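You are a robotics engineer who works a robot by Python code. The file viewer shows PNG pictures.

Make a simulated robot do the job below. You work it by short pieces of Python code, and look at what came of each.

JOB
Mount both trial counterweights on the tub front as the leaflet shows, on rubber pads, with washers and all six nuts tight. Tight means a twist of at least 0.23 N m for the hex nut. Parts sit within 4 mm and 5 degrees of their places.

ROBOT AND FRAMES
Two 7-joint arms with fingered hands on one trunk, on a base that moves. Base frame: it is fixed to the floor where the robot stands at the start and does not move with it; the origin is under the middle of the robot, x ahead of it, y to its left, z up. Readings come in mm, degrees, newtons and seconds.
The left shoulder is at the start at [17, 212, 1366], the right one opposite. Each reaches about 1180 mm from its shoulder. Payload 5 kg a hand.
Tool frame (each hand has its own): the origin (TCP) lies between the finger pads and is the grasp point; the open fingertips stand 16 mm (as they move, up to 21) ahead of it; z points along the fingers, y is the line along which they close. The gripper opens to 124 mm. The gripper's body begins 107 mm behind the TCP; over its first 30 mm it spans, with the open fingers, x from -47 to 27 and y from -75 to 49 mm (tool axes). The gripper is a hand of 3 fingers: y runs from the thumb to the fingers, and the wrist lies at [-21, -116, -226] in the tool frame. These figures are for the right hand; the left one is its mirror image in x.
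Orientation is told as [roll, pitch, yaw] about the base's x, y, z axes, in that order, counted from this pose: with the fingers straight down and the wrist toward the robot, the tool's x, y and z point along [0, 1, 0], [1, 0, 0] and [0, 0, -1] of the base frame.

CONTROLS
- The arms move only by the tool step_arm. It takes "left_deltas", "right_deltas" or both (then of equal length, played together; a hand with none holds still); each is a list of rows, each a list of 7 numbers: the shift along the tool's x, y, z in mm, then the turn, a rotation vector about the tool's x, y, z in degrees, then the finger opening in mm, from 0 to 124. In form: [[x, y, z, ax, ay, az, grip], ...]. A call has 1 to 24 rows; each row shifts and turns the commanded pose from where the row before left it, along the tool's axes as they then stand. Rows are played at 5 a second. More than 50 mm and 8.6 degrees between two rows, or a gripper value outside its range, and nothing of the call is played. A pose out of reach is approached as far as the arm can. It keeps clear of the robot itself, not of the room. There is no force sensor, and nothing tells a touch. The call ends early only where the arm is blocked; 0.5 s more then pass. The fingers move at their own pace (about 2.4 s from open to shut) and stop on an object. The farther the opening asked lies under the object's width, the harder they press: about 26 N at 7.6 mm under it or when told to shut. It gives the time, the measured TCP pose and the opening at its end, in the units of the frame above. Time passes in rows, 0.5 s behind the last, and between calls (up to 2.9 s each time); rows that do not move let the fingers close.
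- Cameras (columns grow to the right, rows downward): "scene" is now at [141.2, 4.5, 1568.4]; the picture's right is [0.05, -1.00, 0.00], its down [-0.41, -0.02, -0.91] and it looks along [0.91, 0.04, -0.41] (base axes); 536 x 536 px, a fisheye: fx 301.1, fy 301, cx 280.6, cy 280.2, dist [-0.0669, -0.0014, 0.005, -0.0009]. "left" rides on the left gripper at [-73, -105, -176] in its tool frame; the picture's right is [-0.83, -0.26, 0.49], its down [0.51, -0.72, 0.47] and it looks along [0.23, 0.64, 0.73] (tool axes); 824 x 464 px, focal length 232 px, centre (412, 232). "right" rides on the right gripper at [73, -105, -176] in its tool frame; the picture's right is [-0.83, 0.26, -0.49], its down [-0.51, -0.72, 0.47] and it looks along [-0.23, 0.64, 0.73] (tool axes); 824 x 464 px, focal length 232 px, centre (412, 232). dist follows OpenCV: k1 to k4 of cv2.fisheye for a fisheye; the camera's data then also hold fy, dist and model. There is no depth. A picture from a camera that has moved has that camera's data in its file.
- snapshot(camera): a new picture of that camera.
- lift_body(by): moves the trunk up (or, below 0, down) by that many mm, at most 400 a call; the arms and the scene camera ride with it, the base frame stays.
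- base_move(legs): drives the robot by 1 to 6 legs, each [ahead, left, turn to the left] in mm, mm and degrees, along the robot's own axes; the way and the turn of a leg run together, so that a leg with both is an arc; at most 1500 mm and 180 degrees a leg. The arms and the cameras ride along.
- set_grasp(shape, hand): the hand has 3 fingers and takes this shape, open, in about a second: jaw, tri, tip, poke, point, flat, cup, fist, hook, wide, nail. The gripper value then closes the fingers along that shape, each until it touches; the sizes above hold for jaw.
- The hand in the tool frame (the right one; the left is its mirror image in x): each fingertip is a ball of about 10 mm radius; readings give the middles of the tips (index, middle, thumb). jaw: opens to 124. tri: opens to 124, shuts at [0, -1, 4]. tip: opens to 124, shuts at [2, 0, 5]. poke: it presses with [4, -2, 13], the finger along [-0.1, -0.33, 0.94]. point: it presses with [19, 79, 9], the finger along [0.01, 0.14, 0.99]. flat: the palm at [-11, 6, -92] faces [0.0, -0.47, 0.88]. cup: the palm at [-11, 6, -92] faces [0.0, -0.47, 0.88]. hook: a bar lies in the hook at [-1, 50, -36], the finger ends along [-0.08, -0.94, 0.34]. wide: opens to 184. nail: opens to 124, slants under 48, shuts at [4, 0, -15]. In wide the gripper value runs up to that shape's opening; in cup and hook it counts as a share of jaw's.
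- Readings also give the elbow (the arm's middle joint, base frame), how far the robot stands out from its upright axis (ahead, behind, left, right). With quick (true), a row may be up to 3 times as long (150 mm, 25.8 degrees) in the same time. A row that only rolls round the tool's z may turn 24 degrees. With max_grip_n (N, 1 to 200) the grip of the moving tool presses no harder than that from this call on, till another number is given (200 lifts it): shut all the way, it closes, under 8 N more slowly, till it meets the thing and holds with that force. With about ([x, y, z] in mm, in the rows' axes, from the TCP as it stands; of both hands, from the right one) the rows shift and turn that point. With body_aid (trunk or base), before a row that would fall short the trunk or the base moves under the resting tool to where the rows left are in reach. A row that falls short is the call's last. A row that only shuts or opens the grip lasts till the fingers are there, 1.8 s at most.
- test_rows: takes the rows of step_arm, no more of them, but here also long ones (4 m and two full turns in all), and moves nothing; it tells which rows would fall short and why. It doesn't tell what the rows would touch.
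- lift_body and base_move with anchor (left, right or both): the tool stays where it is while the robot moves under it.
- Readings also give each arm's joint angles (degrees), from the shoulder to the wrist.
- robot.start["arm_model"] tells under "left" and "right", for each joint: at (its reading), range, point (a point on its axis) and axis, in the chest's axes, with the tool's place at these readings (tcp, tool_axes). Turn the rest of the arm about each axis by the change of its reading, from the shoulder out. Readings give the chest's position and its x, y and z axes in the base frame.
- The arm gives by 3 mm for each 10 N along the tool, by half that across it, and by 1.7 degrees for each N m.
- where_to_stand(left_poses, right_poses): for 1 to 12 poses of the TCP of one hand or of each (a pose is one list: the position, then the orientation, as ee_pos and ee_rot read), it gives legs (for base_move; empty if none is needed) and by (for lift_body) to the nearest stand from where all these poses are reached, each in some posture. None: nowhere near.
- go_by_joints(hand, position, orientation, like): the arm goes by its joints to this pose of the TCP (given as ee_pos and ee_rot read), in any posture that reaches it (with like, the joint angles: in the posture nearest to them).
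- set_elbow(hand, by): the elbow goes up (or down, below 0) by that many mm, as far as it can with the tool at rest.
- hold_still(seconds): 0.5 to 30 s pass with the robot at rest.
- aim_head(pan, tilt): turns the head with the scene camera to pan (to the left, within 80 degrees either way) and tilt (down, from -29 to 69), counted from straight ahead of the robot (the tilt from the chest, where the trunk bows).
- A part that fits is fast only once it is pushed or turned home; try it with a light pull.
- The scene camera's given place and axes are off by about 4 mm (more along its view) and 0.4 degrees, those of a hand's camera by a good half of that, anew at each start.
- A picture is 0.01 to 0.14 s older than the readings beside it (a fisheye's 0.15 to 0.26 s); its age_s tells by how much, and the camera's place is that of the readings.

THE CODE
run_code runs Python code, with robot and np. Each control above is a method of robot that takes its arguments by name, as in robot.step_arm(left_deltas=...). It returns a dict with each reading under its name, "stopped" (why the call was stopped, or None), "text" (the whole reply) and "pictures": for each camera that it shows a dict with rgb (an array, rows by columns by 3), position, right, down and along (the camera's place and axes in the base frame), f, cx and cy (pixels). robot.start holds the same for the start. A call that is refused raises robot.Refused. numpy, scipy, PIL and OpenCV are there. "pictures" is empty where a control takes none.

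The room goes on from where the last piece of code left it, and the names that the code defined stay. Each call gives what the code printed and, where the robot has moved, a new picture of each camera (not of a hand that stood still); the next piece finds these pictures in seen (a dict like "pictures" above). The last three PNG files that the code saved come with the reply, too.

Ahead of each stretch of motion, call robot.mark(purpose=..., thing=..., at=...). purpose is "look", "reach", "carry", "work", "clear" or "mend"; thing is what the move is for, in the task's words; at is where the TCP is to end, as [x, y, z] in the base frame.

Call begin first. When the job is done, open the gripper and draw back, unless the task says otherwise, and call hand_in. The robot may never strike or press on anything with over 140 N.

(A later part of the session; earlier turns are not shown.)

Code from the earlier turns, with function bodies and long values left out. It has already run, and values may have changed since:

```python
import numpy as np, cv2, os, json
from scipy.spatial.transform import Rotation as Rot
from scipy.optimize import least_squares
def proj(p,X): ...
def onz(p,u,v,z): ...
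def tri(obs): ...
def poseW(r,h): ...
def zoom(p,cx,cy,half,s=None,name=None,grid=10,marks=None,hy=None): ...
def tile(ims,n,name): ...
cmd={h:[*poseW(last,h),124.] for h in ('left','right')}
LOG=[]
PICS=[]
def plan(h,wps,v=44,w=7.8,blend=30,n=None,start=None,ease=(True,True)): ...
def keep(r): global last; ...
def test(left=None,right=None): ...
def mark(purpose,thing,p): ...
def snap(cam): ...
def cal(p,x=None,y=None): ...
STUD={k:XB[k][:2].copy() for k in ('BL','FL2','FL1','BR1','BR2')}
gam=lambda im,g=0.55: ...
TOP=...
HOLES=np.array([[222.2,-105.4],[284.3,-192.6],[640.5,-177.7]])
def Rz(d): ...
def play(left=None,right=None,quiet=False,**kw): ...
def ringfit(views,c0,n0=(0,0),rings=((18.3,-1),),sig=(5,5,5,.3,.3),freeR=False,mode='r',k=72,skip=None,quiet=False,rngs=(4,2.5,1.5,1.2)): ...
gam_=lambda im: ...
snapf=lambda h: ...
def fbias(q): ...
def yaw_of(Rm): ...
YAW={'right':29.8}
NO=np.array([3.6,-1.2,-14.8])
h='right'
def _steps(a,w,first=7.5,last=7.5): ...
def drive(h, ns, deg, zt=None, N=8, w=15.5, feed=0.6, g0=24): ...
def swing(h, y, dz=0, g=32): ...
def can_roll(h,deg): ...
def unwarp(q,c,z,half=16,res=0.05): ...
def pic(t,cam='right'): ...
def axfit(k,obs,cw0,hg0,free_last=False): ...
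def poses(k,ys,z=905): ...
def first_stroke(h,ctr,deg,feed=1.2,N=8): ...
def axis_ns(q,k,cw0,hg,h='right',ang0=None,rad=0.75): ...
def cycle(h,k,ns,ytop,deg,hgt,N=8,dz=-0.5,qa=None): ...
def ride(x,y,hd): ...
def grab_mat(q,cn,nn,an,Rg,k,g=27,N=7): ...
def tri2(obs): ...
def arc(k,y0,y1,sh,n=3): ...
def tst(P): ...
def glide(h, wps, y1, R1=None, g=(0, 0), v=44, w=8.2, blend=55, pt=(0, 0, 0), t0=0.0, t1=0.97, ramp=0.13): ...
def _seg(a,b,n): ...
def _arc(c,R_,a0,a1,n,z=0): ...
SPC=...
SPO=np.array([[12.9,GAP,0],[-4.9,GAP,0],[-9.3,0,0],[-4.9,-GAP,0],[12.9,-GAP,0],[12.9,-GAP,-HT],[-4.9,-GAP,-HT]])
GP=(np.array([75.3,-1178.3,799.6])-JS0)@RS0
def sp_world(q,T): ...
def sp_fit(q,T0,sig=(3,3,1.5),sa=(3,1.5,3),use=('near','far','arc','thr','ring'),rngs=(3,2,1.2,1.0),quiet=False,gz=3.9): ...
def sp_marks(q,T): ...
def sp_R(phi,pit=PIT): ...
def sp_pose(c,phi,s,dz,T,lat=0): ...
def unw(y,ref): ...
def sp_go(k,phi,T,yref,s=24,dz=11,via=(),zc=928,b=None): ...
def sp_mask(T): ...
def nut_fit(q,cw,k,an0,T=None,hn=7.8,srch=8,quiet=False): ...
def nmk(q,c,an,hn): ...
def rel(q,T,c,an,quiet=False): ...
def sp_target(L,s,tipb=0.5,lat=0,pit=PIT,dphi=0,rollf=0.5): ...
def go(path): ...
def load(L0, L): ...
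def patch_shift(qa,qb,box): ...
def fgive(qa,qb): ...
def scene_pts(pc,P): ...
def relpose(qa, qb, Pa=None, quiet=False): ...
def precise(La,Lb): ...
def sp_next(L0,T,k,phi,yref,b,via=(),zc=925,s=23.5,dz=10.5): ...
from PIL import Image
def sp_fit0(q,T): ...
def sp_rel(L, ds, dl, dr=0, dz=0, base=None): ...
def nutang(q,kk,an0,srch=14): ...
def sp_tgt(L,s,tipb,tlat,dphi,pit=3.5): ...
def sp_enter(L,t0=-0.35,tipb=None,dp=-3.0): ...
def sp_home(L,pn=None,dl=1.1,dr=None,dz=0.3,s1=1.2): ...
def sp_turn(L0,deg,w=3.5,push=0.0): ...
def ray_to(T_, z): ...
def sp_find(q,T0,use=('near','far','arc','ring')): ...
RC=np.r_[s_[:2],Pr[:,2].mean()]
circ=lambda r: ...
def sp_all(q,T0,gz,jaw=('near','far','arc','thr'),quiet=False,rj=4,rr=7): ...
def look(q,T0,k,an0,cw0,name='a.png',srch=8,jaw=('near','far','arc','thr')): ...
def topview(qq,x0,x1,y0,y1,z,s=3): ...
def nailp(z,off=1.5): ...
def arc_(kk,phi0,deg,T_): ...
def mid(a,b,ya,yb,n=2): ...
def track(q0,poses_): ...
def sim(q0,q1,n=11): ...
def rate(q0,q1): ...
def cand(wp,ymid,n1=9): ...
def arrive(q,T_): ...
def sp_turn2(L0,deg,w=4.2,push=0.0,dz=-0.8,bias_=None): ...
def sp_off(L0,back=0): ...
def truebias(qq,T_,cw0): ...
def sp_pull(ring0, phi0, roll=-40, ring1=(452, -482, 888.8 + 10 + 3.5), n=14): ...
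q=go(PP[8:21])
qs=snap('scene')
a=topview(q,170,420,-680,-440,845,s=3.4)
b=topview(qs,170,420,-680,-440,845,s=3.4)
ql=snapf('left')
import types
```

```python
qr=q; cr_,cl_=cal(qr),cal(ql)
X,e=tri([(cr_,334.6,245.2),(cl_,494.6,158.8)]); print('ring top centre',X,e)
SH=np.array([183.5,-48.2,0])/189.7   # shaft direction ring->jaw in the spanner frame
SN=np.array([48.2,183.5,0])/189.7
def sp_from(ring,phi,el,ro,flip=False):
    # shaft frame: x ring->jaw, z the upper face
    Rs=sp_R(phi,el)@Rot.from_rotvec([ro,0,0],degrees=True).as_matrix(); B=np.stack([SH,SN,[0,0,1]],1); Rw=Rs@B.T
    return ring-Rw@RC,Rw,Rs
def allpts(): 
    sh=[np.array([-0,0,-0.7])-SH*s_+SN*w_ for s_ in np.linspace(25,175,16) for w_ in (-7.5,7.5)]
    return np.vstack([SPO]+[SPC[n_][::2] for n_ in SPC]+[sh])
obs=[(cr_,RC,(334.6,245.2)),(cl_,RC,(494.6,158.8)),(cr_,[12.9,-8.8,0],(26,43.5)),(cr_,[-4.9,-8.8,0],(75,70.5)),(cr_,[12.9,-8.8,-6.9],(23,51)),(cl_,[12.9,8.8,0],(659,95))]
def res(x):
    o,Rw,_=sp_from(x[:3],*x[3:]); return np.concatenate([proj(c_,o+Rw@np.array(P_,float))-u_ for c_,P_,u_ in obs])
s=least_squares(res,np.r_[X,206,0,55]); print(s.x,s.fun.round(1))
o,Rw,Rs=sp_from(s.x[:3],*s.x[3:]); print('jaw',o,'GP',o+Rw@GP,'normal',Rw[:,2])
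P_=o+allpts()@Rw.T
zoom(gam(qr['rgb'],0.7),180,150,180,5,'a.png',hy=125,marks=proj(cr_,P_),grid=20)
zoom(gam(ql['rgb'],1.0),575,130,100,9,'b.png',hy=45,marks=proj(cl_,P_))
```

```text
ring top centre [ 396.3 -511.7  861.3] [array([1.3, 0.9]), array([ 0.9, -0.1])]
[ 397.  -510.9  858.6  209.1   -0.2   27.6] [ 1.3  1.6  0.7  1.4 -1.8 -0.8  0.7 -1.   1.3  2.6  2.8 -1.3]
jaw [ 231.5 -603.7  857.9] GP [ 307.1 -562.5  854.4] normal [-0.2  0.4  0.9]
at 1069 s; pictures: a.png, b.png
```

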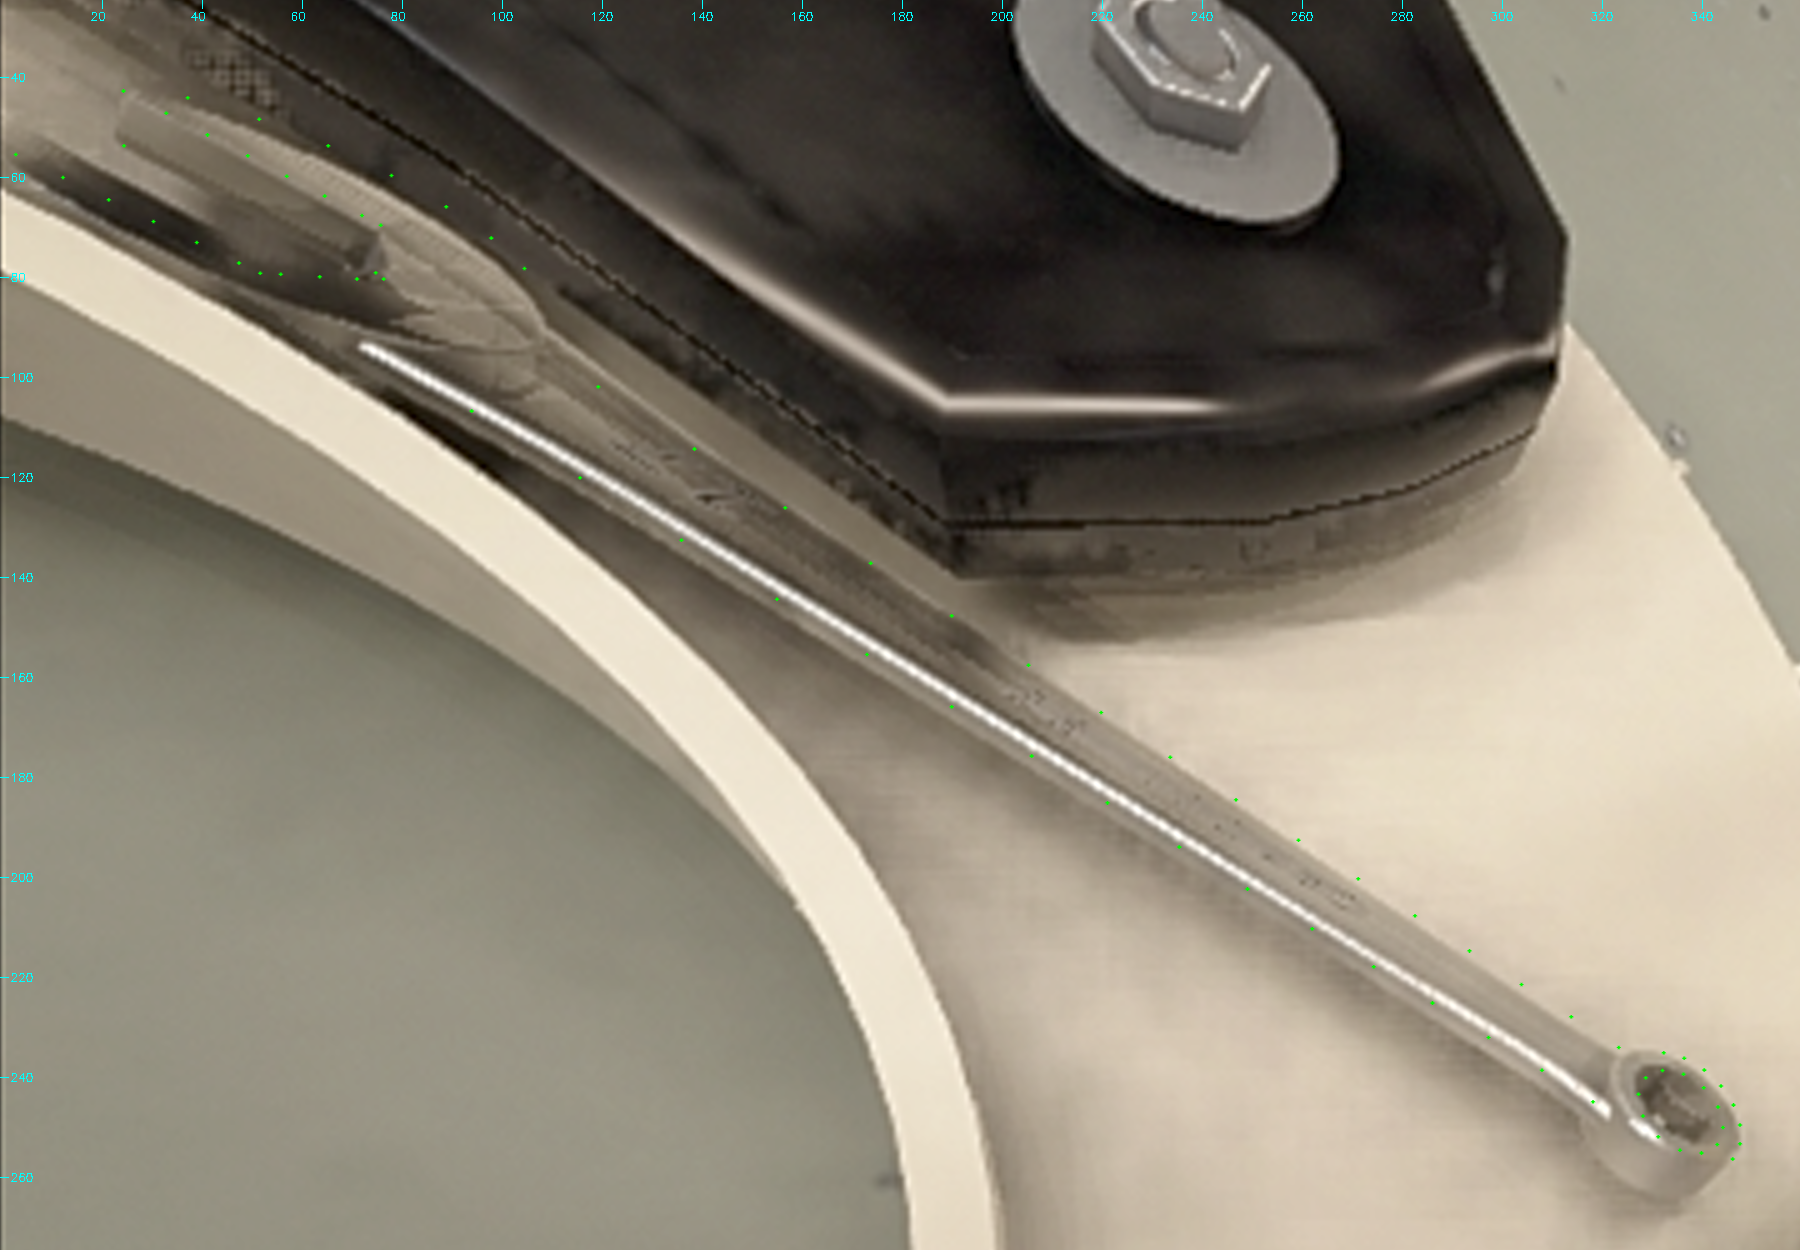

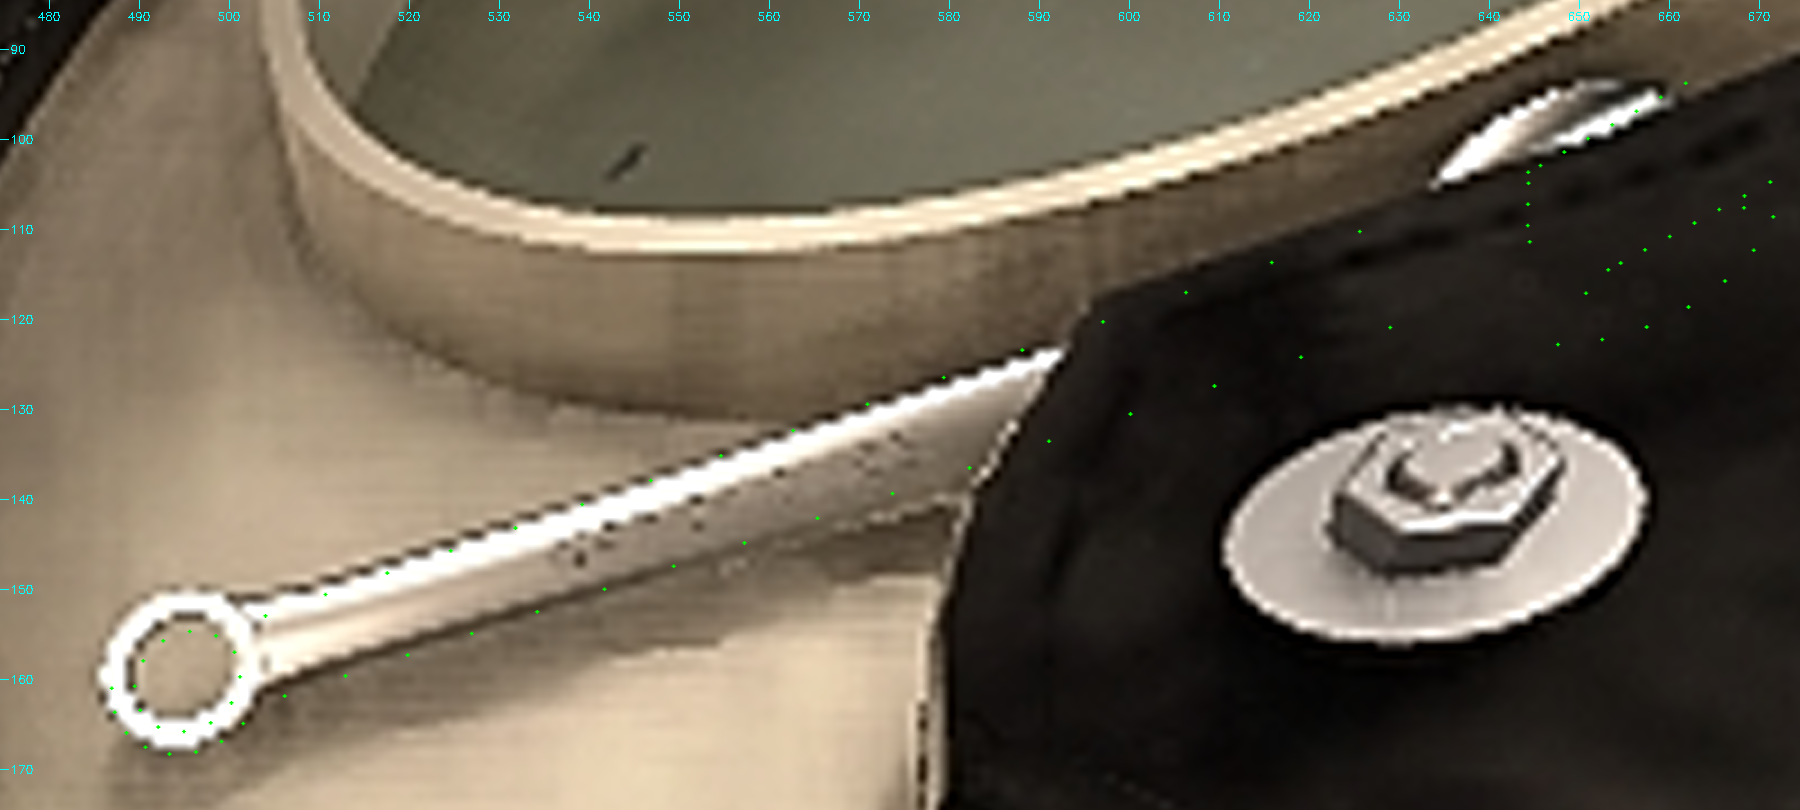

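```python
D=[(r['right_grip_width'],np.array(r['right_fingertips'])) for r in LOG if 'right_fingertips' in r]
J=[(g,f) for g,f in D if abs(f[0,1]-f[1,1])<6 and f[1,2]>-8 and f[0,0]>0]
seen_=set()
for g,f in sorted(J,key=lambda a:a[0]):
    kk=int(g//2)
    if kk not in seen_: seen_.add(kk); print(g,f.tolist())
C0=np.array([322,-720.])
for nm,pts,z in (('bottom',[(190,140),(150,112),(112,82)],851),('parting',[(188,129),(140,92),(100,61),(60,38),(25,16)],864),('top',[(188,105),(140,70),(100,40),(55,13)],884)):
    for u,v in pts:
        X=onz(cr_,u,v,z); print(nm,X.round(1),round(np.linalg.norm(X[:2]-C0),1))
for u,v in [(0,62),(50,87),(100,122),(150,168),(190,235),(199,280)]:
    X=onz(cr_,u,v,877); print('collar',X.round(1),round(np.linalg.norm(X[:2]-C0),1))
for u,v in [(510,116),(520,123.5),(540,129.5),(560,131.5)]:
    X=onz(cl_,u,v,839); print('collar foot',X.round(1),round(np.linalg.norm(X[:2]-C0),1))
for u,v in [(510,101),(520,106.8),(540,112),(560,112.5),(600,106.5),(640,93.3)]:
    X=onz(cl_,u,v,877); print('collar top L',X.round(1),round(np.linalg.norm(X[:2]-C0),1))
print(NO, cl_['position'])
for qq,c_ in ((qr,cr_),(ql,cl_)):
    print(ringfit([qq],[*STUD['FL2'],891.9],rings=((18.2,-1),),sig=(5,5,0.05,.001,.001),rngs=(4,2.5,1.5,1.2),quiet=True)[0], ringfit([qq],[*STUD['FL2'],891.9],rings=((18.2,-1),),sig=(5,5,10,.001,.001),rngs=(4,2.5,1.5,1.2),quiet=True)[0])
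```

```text
0.0 [[8.7, 7.2, 4.7], [-14.7, 3.5, 4.2], [0.1, -5.2, 2.0]]
7.2 [[8.7, 7.1, 3.3], [-16.3, 6.5, 0.6], [1.0, -5.8, 0.0]]
9.6 [[8.8, 12.5, 4.9], [-16.6, 14.3, 4.1], [-0.1, -15.3, 3.5]]
10.7 [[9.2, 13.1, 5.5], [-14.7, 13.9, 3.7], [1.3, -17.5, 4.2]]
12.3 [[8.9, 17.0, 5.1], [-15.4, 16.7, 5.2], [-0.4, -17.9, 3.9]]
14.6 [[8.2, 14.7, 4.1], [-14.3, 14.8, 3.9], [-0.1, -16.6, 2.3]]
22.3 [[8.8, 19.2, 3.8], [-15.9, 21.1, 4.3], [0.2, -19.1, 2.8]]
29.8 [[8.2, 22.9, 5.9], [-14.8, 24.5, 3.7], [-0.2, -24.4, 2.5]]
35.3 [[7.7, 26.0, 3.8], [-14.9, 27.0, 5.7], [-0.1, -26.0, 2.7]]
37.1 [[7.5, 28.3, 5.3], [-16.5, 24.7, 5.0], [-2.2, -31.3, 2.0]]
38.1 [[7.5, 28.3, 5.3], [-16.5, 24.7, 5.0], [-0.9, -30.8, 1.7]]
40.1 [[9.5, 29.2, 5.0], [-15.1, 29.9, 6.0], [-1.6, -36.7, 4.1]]
43.7 [[8.1, 30.7, 4.7], [-16.3, 31.8, 5.3], [-1.6, -38.8, 4.4]]
44.0 [[8.3, 31.4, 5.4], [-16.2, 31.3, 4.8], [-0.2, -32.8, 2.9]]
47.3 [[8.1, 30.7, 4.7], [-15.7, 31.3, 4.8], [-0.5, -38.3, 4.0]]
52.2 [[7.7, 35.2, 5.3], [-16.0, 33.0, 5.2], [-0.4, -39.6, 4.2]]
57.7 [[7.8, 37.0, 3.2], [-15.7, 35.7, 3.5], [-0.5, -40.8, 4.2]]
60.1 [[7.5, 39.9, 4.6], [-15.1, 39.7, 5.2], [-0.5, -40.8, 4.2]]
70.0 [[8.4, 45.7, 4.7], [-16.1, 46.4, 4.4], [-0.5, -47.6, 3.1]]
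75.4 [[7.9, 45.9, 4.9], [-14.7, 46.9, 4.8], [0.3, -47.5, 3.3]]
77.2 [[9.1, 48.2, 4.6], [-15.7, 48.1, 5.2], [0.3, -49.9, 3.8]]
80.0 [[8.0, 48.2, 6.0], [-16.6, 47.1, 5.0], [-0.6, -50.9, 3.7]]
87.0 [[9.1, 50.6, 5.1], [-15.6, 50.2, 5.1], [0.0, -53.9, 3.6]]
89.9 [[9.8, 53.5, 5.5], [-15.7, 53.8, 4.4], [-0.7, -55.3, 3.6]]
111.0 [[8.7, 65.6, 5.2], [-15.9, 64.9, 5.2], [0.1, -65.6, 4.3]]
116.1 [[9.1, 70.6, 4.5], [-16.5, 64.7, 5.8], [0.0, -71.6, 2.5]]
118.2 [[7.8, 70.2, 3.9], [-14.2, 66.9, 5.0], [0.9, -72.2, 2.2]]
121.9 [[8.4, 71.2, 4.3], [-16.1, 72.5, 4.9], [0.5, -71.5, 2.3]]
123.5 [[9.2, 73.3, 2.6], [-13.5, 77.2, 1.4], [-0.1, -66.6, 2.7]]
155.0 [[8.7, 88.0, -5.4], [-16.1, 88.6, -5.3], [0.1, -88.5, -7.1]]
157.0 [[8.1, 87.0, -7.4], [-15.6, 87.8, -5.6], [0.1, -87.5, -7.0]]
bottom [ 278.7 -563.6  851. ] 162.3
bottom [ 256.5 -574.8  851. ] 159.3
bottom [ 235.6 -583.3  851. ] 161.7
parting [ 277.5 -563.3  864. ] 162.9
parting [ 251.1 -575.   864. ] 161.4
parting [ 231.7 -583.6  864. ] 163.6
parting [ 219.2 -593.1  864. ] 163.3
parting [ 208.3 -600.2  864. ] 165.1
top [ 273.2 -559.8  884. ] 167.4
top [ 251.3 -571.7  884. ] 164.3
top [ 235. -580.  884.] 164.8
top [ 222.4 -589.8  884. ] 163.9
collar [ 243.4 -616.8  877. ] 129.7
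collar [ 255.7 -607.5  877. ] 130.6
collar [ 275.2 -599.2  877. ] 129.6
collar [ 304.  -592.3  877. ] 128.9
collar [ 347.  -594.2  877. ] 128.3
collar [ 373.4 -602.3  877. ] 128.4
collar foot [ 423.1 -633.3  839. ] 133.2
collar foot [ 397.5 -612.   839. ] 131.8
collar foot [ 359.6 -595.   839. ] 130.5
collar foot [ 328.9 -588.6  839. ] 131.6
collar top L [ 412.2 -623.1  877. ] 132.4
collar top L [ 389.6 -605.8  877. ] 132.7
collar top L [ 354.5 -589.2  877. ] 134.7
collar top L [ 326.7 -584.3  877. ] 135.8
collar top L [ 282.4 -588.8  877. ] 137.0
collar top L [ 247.2 -605.3  877. ] 137.0
[  3.6  -1.2 -14.8] [ 228.4 -263.7 1139.6]
[ 236.7 -514.6  891.9] [ 235.6 -514.   890.6]
[ 238.1 -510.9  891.9] [ 238.2 -514.6  888.1]
at 1069 s; pictures: none, as the robot has not moved
```

```python
for r in LOG[-8:]:
    if 'right_ee_pos' in r:
        p,Rm=poseW(r,'right'); f=np.array(r['right_fingertips']); print(r['t'],p.round(1),r['right_grip_width'],f[[0,2]].tolist(),(p+f[[0,2]]@Rm.T).round(1).tolist())
ims=[gam_(PICS[i]['rgb']) for i in (413,414,415,416)]
tile(ims,2,'a.png')
for kk in ('FL1','FL2','BL','BR1','BR2'):
    for qq in (ql,qr):
        u=proj(cal(qq),[*STUD[kk],891.9])
        if 10<u[0]<814 and 10<u[1]<454:
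            try: print(kk,qq['cam'],u.round(),(ringfit([qq],[*STUD[kk],891.9],rings=((18.2,-1),),sig=(5,5,0.05,.001,.001),rngs=(4,2.5,1.5,1.2),quiet=True)[0]-[*STUD[kk],891.9]).round(1))
            except Exception as e: print(kk,e)
```

```text
1056.3 [ 152.  -575.4  903.9] 33.5 [[3.8, 26.8, -13.6], [3.0, -27.7, -16.2]] [[159.5, -549.5, 917.6], [137.8, -599.5, 919.9]]
1059.2 [ 357.2 -527.8  855.5] 33.5 [[3.8, 26.8, -13.6], [3.0, -27.7, -16.2]] [[338.9, -507.8, 869.0], [370.2, -552.5, 871.8]]
1060.3 [ 352.9 -529.1  837.1] 33.5 [[3.8, 26.8, -13.6], [3.0, -27.7, -16.2]] [[334.5, -509.1, 850.6], [365.8, -553.7, 853.4]]
1061.0 [ 353.6 -526.7  835.6] 32.1 [[3.9, 24.6, -15.4], [2.9, -26.5, -15.5]] [[336.4, -508.6, 850.9], [366.0, -550.3, 851.2]]
1062.5 [ 353.6 -527.2  835.3] 18.8 [[4.7, 17.9, -15.4], [3.4, -21.5, -17.2]] [[339.5, -515.0, 850.6], [362.7, -546.9, 852.5]]
1063.5 [ 355.3 -528.1  846.1] 18.3 [[4.7, 17.9, -15.4], [3.4, -21.5, -17.2]] [[341.2, -516.0, 861.4], [364.4, -547.9, 863.3]]
1065.5 [ 365.5 -529.5  900.8] 18.3 [[4.7, 17.9, -15.4], [3.4, -21.5, -17.2]] [[349.2, -511.8, 900.3], [360.2, -539.5, 926.1]]
1068.6 [ 455.1 -481.6  900. ] 0.0 [[6.3, 6.5, -14.1], [2.8, -8.3, -16.6]] [[442.6, -478.1, 910.6], [451.1, -489.5, 916.5]]
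FL1 left [794.  85.] [ 3.   4.3 -0. ]
FL2 left [636. 140.] [ 1.9  3.9 -0. ]
FL2 right [237.  42.] [ 0.4  0.1 -0. ]
BL left [440. 146.] [ 1.9 -3.4  0. ]
BL right [403. 331.] [ 0.1 -0.7 -0. ]
BR1 left [512.  19.] [-1.   6.8 -0. ]
at 1069 s; pictures: a.png
```

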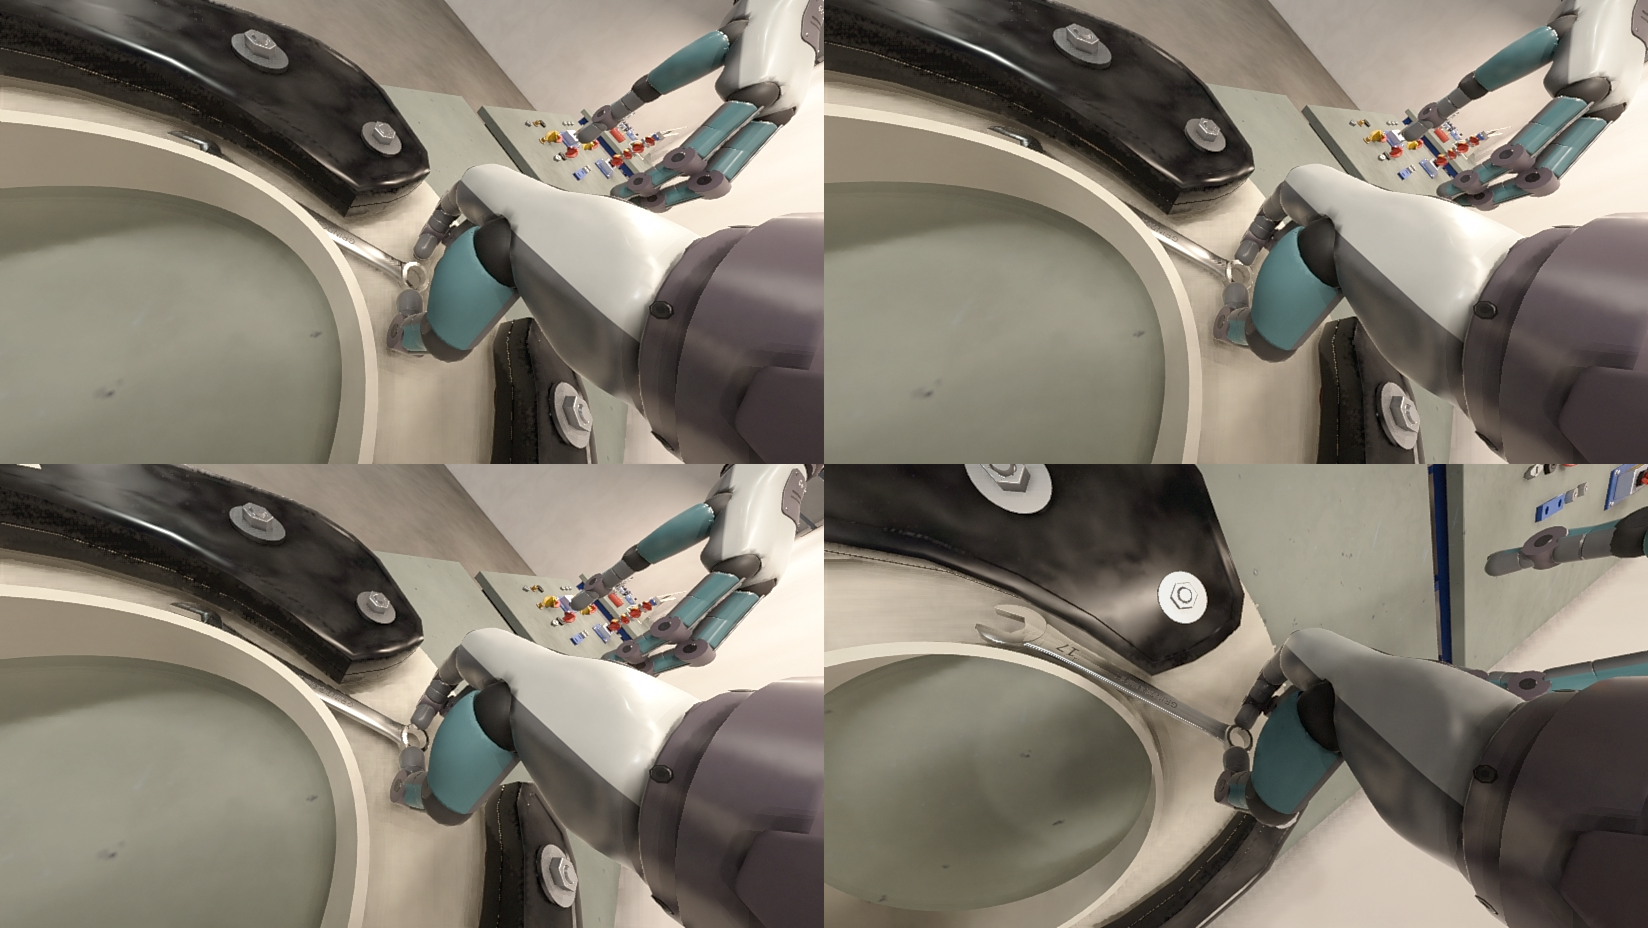

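```python
def handR(phi,el,ro): return sp_R(phi,el)@Rot.from_rotvec([ro,0,0],degrees=True).as_matrix()@np.diag([1,-1,-1.])
Rh=handR(209,0,20); G0=np.array([322,-554,853.]); Ph=G0-Rh[:,2]*92
print(Ph,yaw_of(Rh))
path=plan(h,[(np.array([425,-490,925.]),Rot.from_matrix([cmd[h][1],Rh]).mean([.7,.3]).as_matrix(),20),(Ph,Rh,50)],blend=30)
t=test(right=path)
mark('mend','spanner',Ph)
r=play(right=path,quiet=True)
r=robot.set_grasp(shape='jaw',hand=h); keep(r); cmd[h][2]=124
YAW[h]=unw(yaw_of(cmd[h][1]),YAW[h]); q=snapf(h); print(r['text'][:300]); print(fbias(q))
Image.fromarray(gam_(q['rgb'])).resize((1648,928),Image.BICUBIC).save('a.png')
```

```text
[ 306.7 -526.5  939.5] 119.0
6 rows: every row is in reach
right fingertips at the last pose, as now bent (base frame): [[1117.0, -303.0, 951.0], [1115.0, -283.0, 1005.0], [1130.0, -304.0, 959.0]]
t: 1071.4
left_ee_pos: [1000.4, -78.3, 966.0]
left_ee_rot: [0.1, -0.5, 1.4]
left_grip_width: 89.8
left_shape: jaw
left_fingertips: [[-8.0, 53.8, 5.0], [14.6, 53.6, 5.1], [-0.4, -54.6, 3.9]]
left_joint angles: [64.3, 79.4, -72.5, 103.8, 94.4, -39.6, -23.8]
left_elbow: [486.5, -216.1, 1309.1]
right_ee
[ 2.3 -0.   1.2]
at 1071 s; pictures: scene, right, a.png
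```

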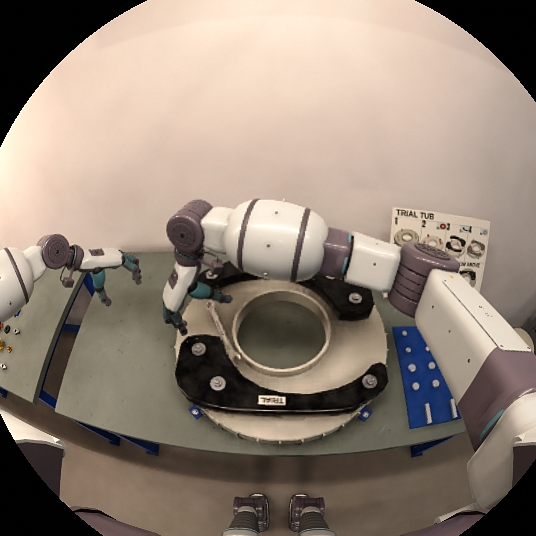

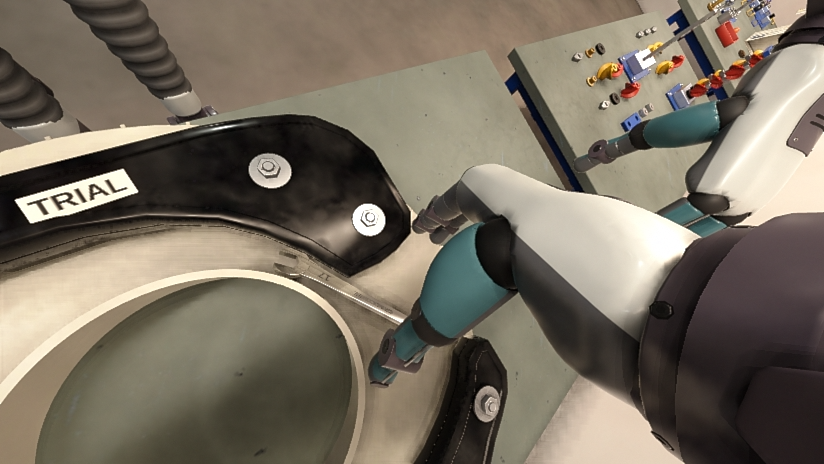

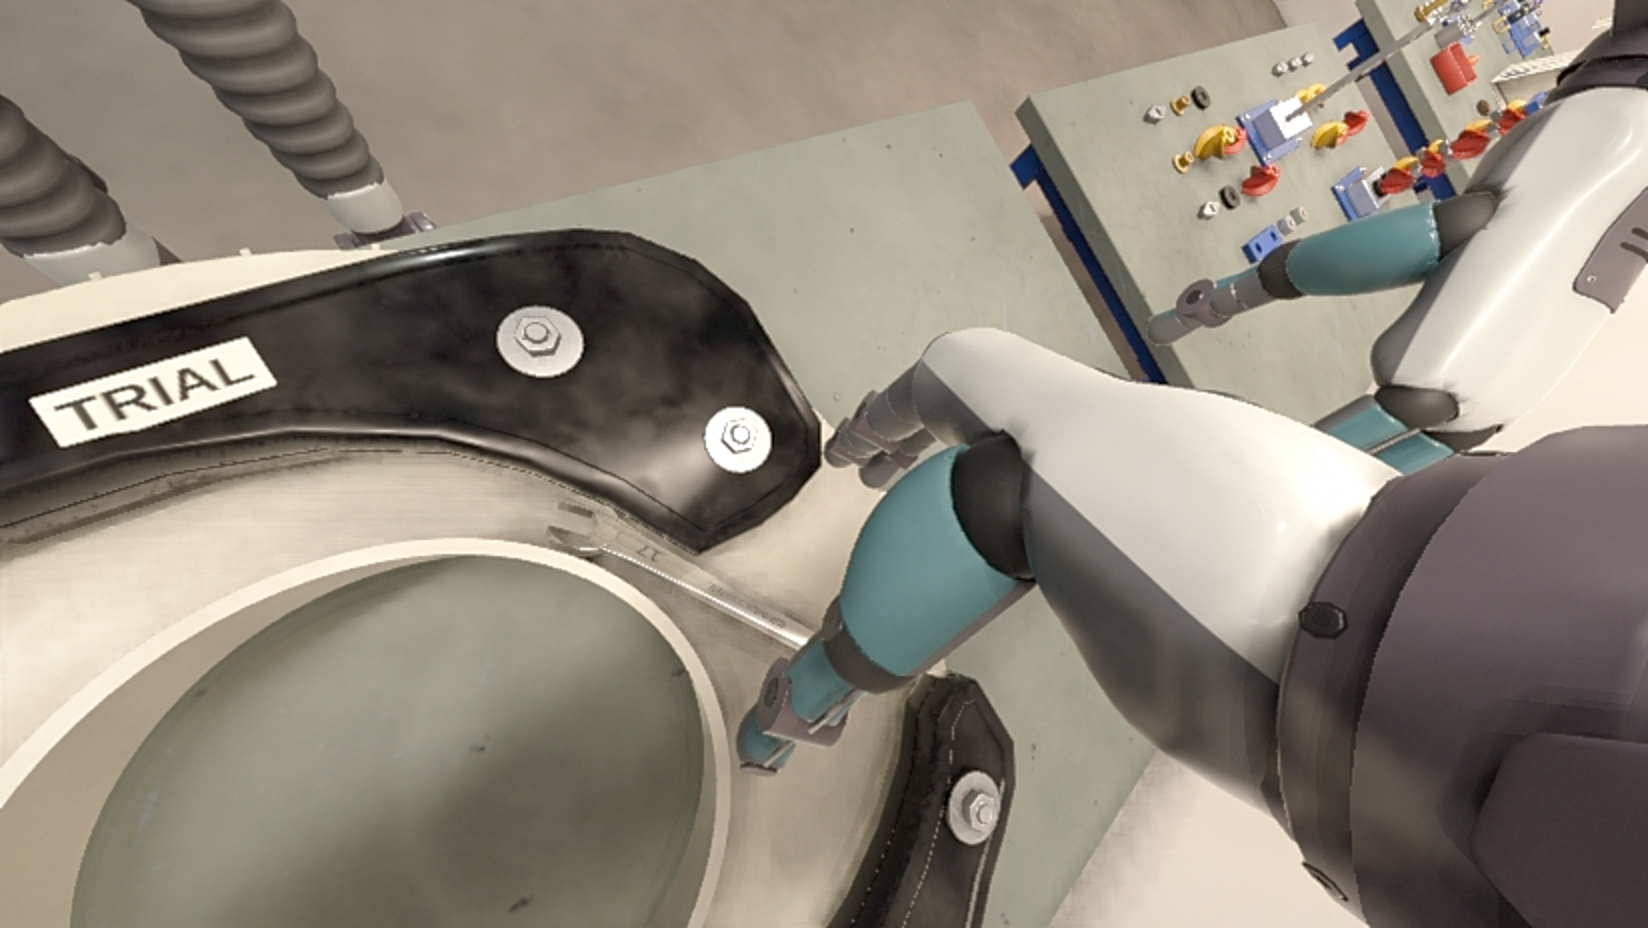

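```python
qh=q
P1=G0-Rh[:,2]*42-fbias(q)
p0=cmd[h][0]; fr=np.array([.03,.08,.16,.27,.42,.6,.78,.93,1])
path=[[p0+(P1-p0)*f,Rh,34] for f in fr]
mark('mend','spanner',G0)
q=go(path)
zoom(gam(q['rgb'],0.8),365,270,100,9,'a.png',hy=60,marks=proj(cal(q),P_))
zoom(gam(q['rgb'],0.8),365,270,100,9,'b.png',hy=60)
```

```text
t 1073.7 yaw 119.0 g 31.7 [[8.2, 22.7, 3.7], [-15.9, 25.7, 4.2], [-0.1, -24.7, 4.0]] bias [2.  2.1 5. ] dyaw -0.25
at 1074 s; pictures: scene, right, a.png, b.png
```

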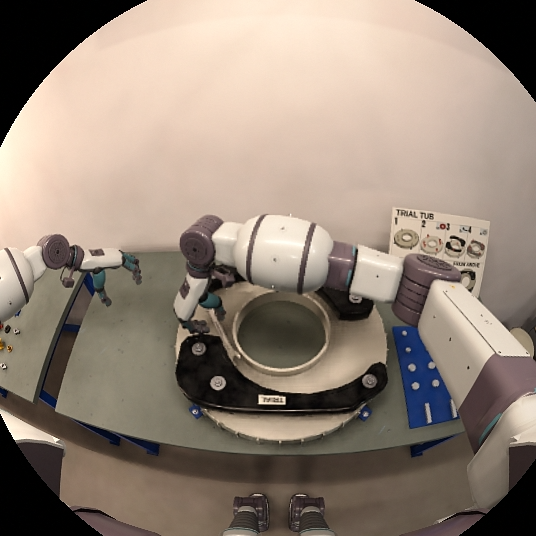

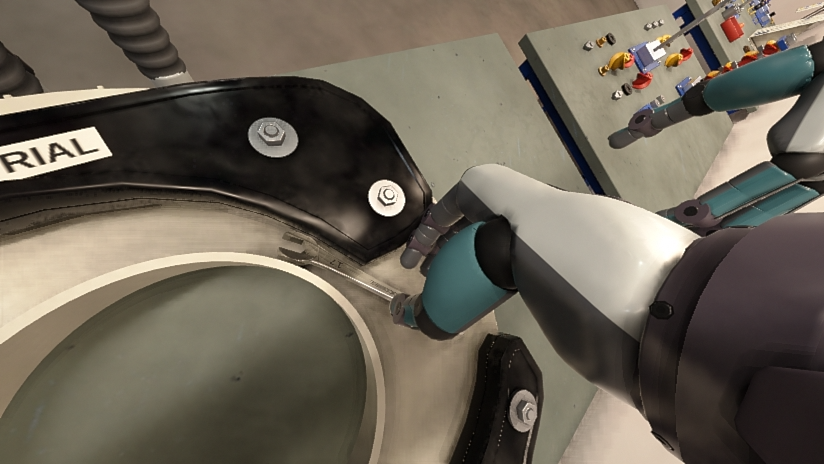

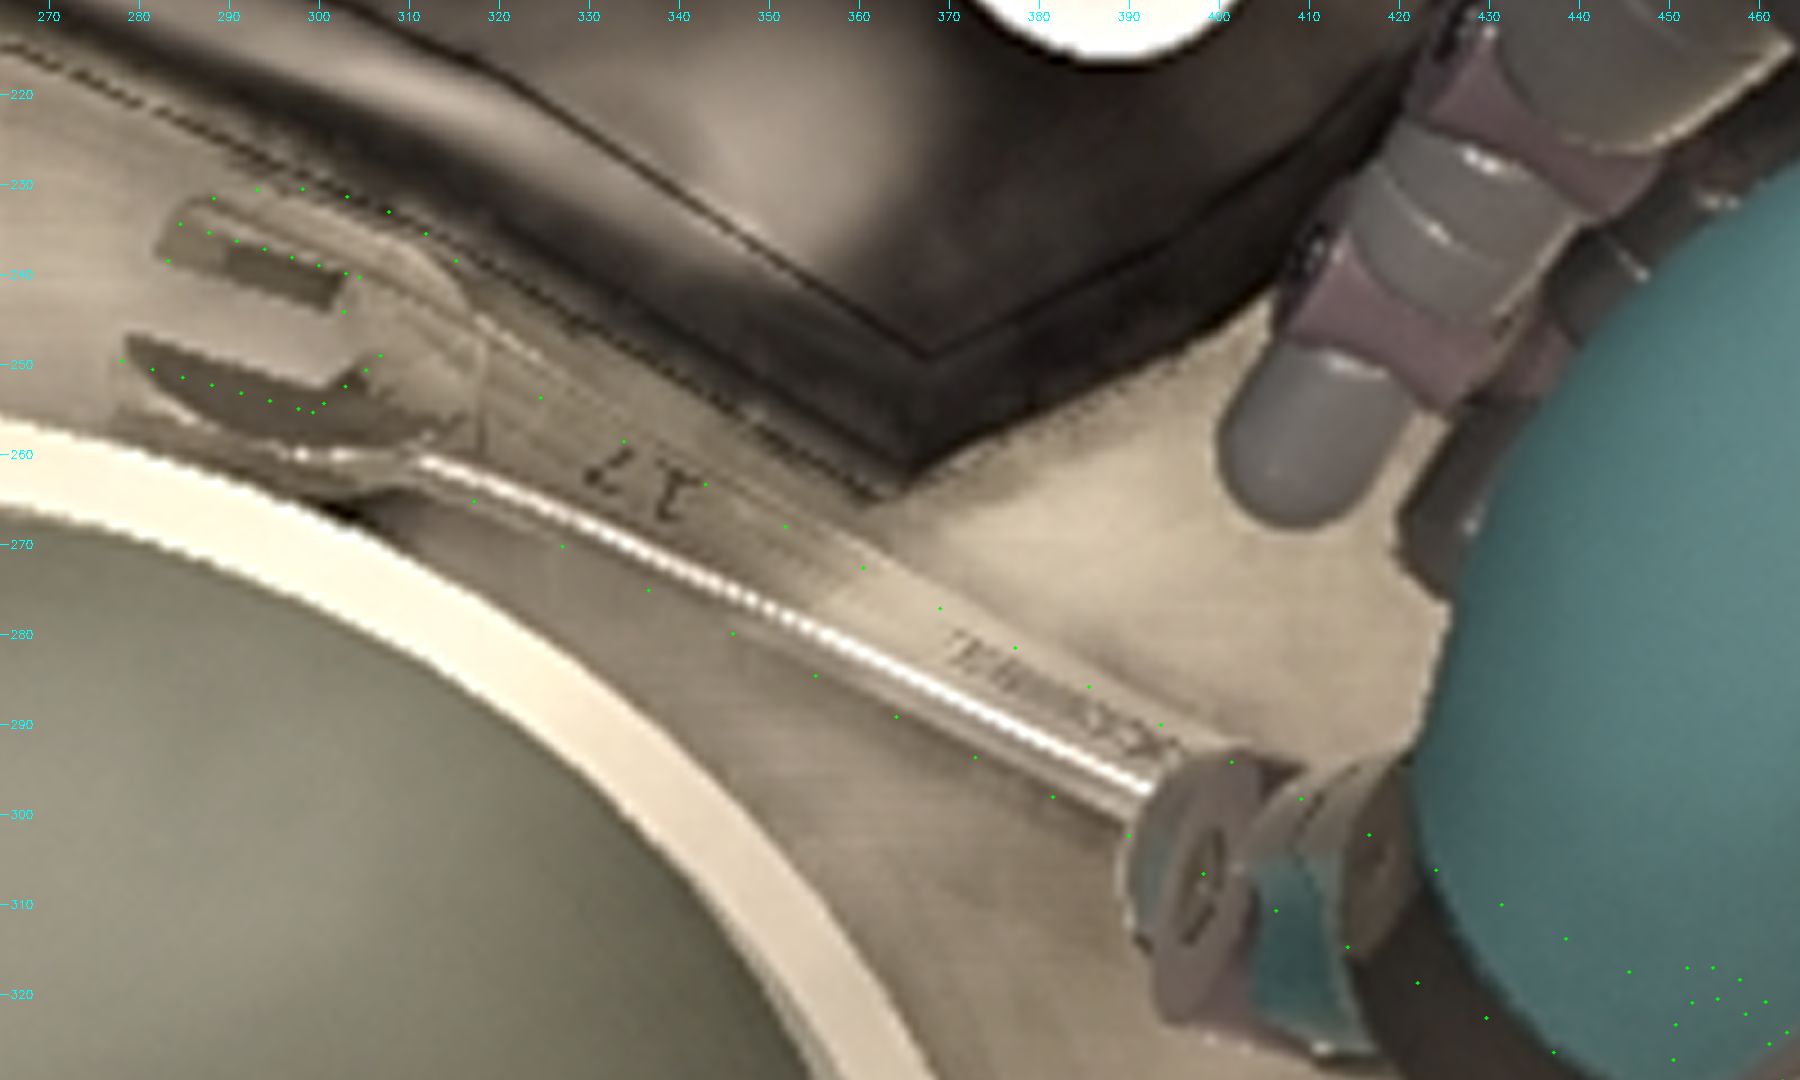

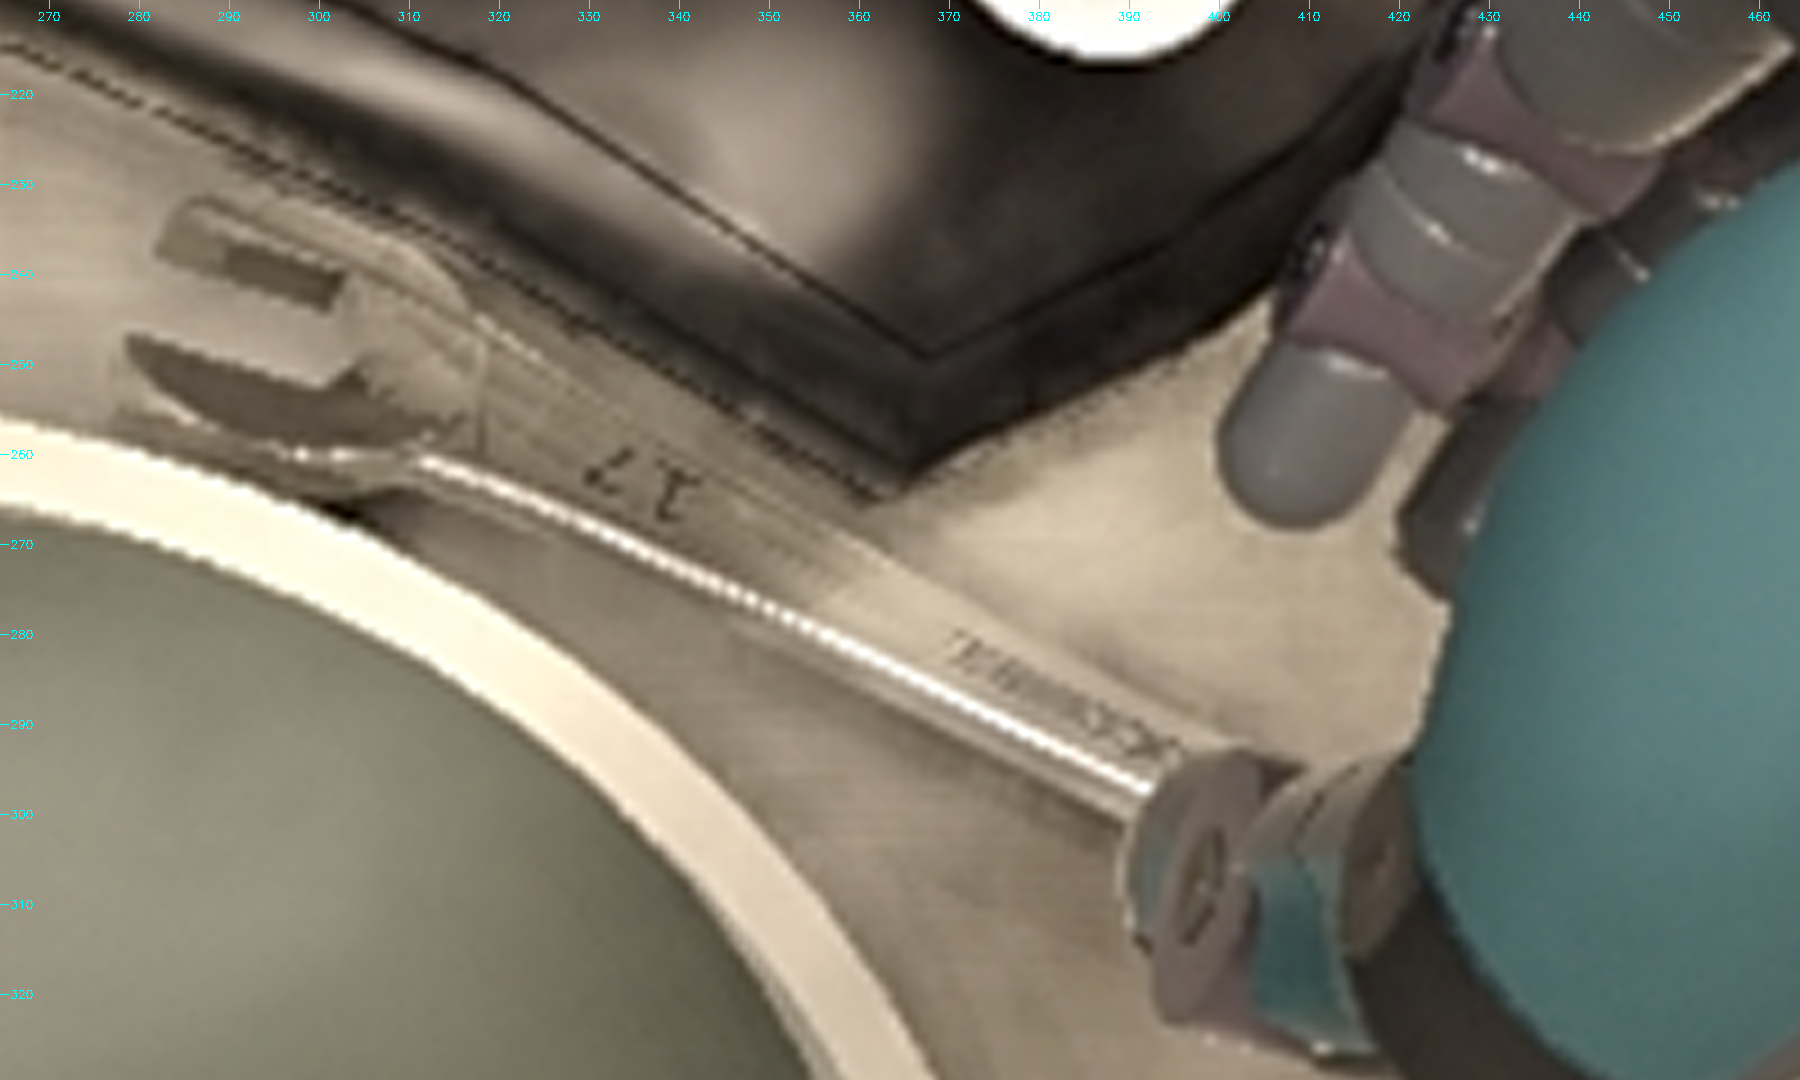

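```python
def fixw(qq,ks):
    c_=cal(qq); U=[];X=[]
    for kk in ks:
        w_=ringfit([qq],[*STUD[kk],891.9],rings=((18.2,-1),),sig=(5,5,0.05,.001,.001),rngs=(4,2.5,1.5,1.2),quiet=True)[0]; print(qq['cam'],kk,(w_-[*STUD[kk],891.9]).round(1)); U.append(proj(c_,w_)); X.append([*STUD[kk],891.9])
    def mk(x):
        d=dict(c_); d['position']=c_['position']+x[:3]; M=Rot.from_rotvec(x[3:],degrees=True).as_matrix()
        for n_ in ('right','down','along'): d[n_]=M@c_[n_]
        return d
    s_=least_squares(lambda x:np.r_[(proj(mk(x),np.array(X))-np.array(U)).ravel()/0.4,x[:3]/2,x[3:]/0.3],np.zeros(6)); print(s_.x.round(2)); return mk(s_.x)
c1,c2,c3=fixw(qr,['FL2','BL']),fixw(q,['FL1','FL2','BL']),fixw(ql,['FL1','FL2','BR1'])
obs=[(c1,RC,(334.6,245.2)),(c3,RC,(494.6,158.8)),(c1,[12.9,-8.8,0],(26,43.5)),(c1,[-4.9,-8.8,0],(75,70.5)),(c1,[12.9,-8.8,-6.9],(23,51)),(c3,[12.9,8.8,0],(659.5,95.3)),
 (c2,[12.9,8.8,0],(278.7,246.8)),(c2,[-4.9,8.8,0],(300,252.6)),(c2,[12.9,-8.8,0],(285,232.5)),(c2,[12.9,-8.8,-6.9],(281.8,237.5)),(c2,[-4.9,-8.8,0],(303,240)),(c2,[-4.9,-8.8,-6.9],(301,243.8))]
s=least_squares(res,np.r_[396,-511,858,206,0,35]); print(s.x,s.fun.round(1).tolist())
o,Rw,Rs=sp_from(s.x[:3],*s.x[3:]); print('jaw',o,'GP',o+Rw@GP,'normal',Rw[:,2])
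P_=o+allpts()@Rw.T
zoom(gam(q['rgb'],0.8),345,265,75,12,'a.png',hy=45,marks=proj(c2,P_))
zoom(gam(qr['rgb'],0.9),300,225,60,14,'b.png',hy=48,marks=proj(c1,P_))
zoom(gam(ql['rgb'],1.0),575,130,100,9,'c.png',hy=45,marks=proj(c3,P_))
```

```text
right FL2 [ 0.4  0.1 -0. ]
right BL [ 0.1 -0.7 -0. ]
[-0.2  0.1  0.2  0.  -0.   0.1]
right FL1 [-0.   0.3  0. ]
right FL2 [-0.3  0.3  0. ]
right BL [ 0.9 -0.2  0. ]
[ 0.7  0.2 -0.2 -0.1  0.1  0.1]
left FL1 [ 3.   4.3 -0. ]
left FL2 [ 1.9  3.9 -0. ]
left BR1 [-1.   6.8 -0. ]
[-1.6 -0.6  2.  -0.1  0.1  0. ]
[ 396.2 -511.7  861.3  208.6    0.7   37.2] [1.0, 1.3, -0.3, 1.2, -0.7, -1.4, 0.8, -0.6, -0.2, 2.0, 1.7, 0.8, -0.6, -0.7, -0.9, 0.0, -0.7, 0.6, 0.5, 0.4, 0.9, -0.4, 0.7, 0.4]
jaw [ 230.  -603.2  857.9] GP [ 306.3 -563.1  855.8] normal [-0.3  0.5  0.8]
at 1074 s; pictures: a.png, b.png, c.png
```

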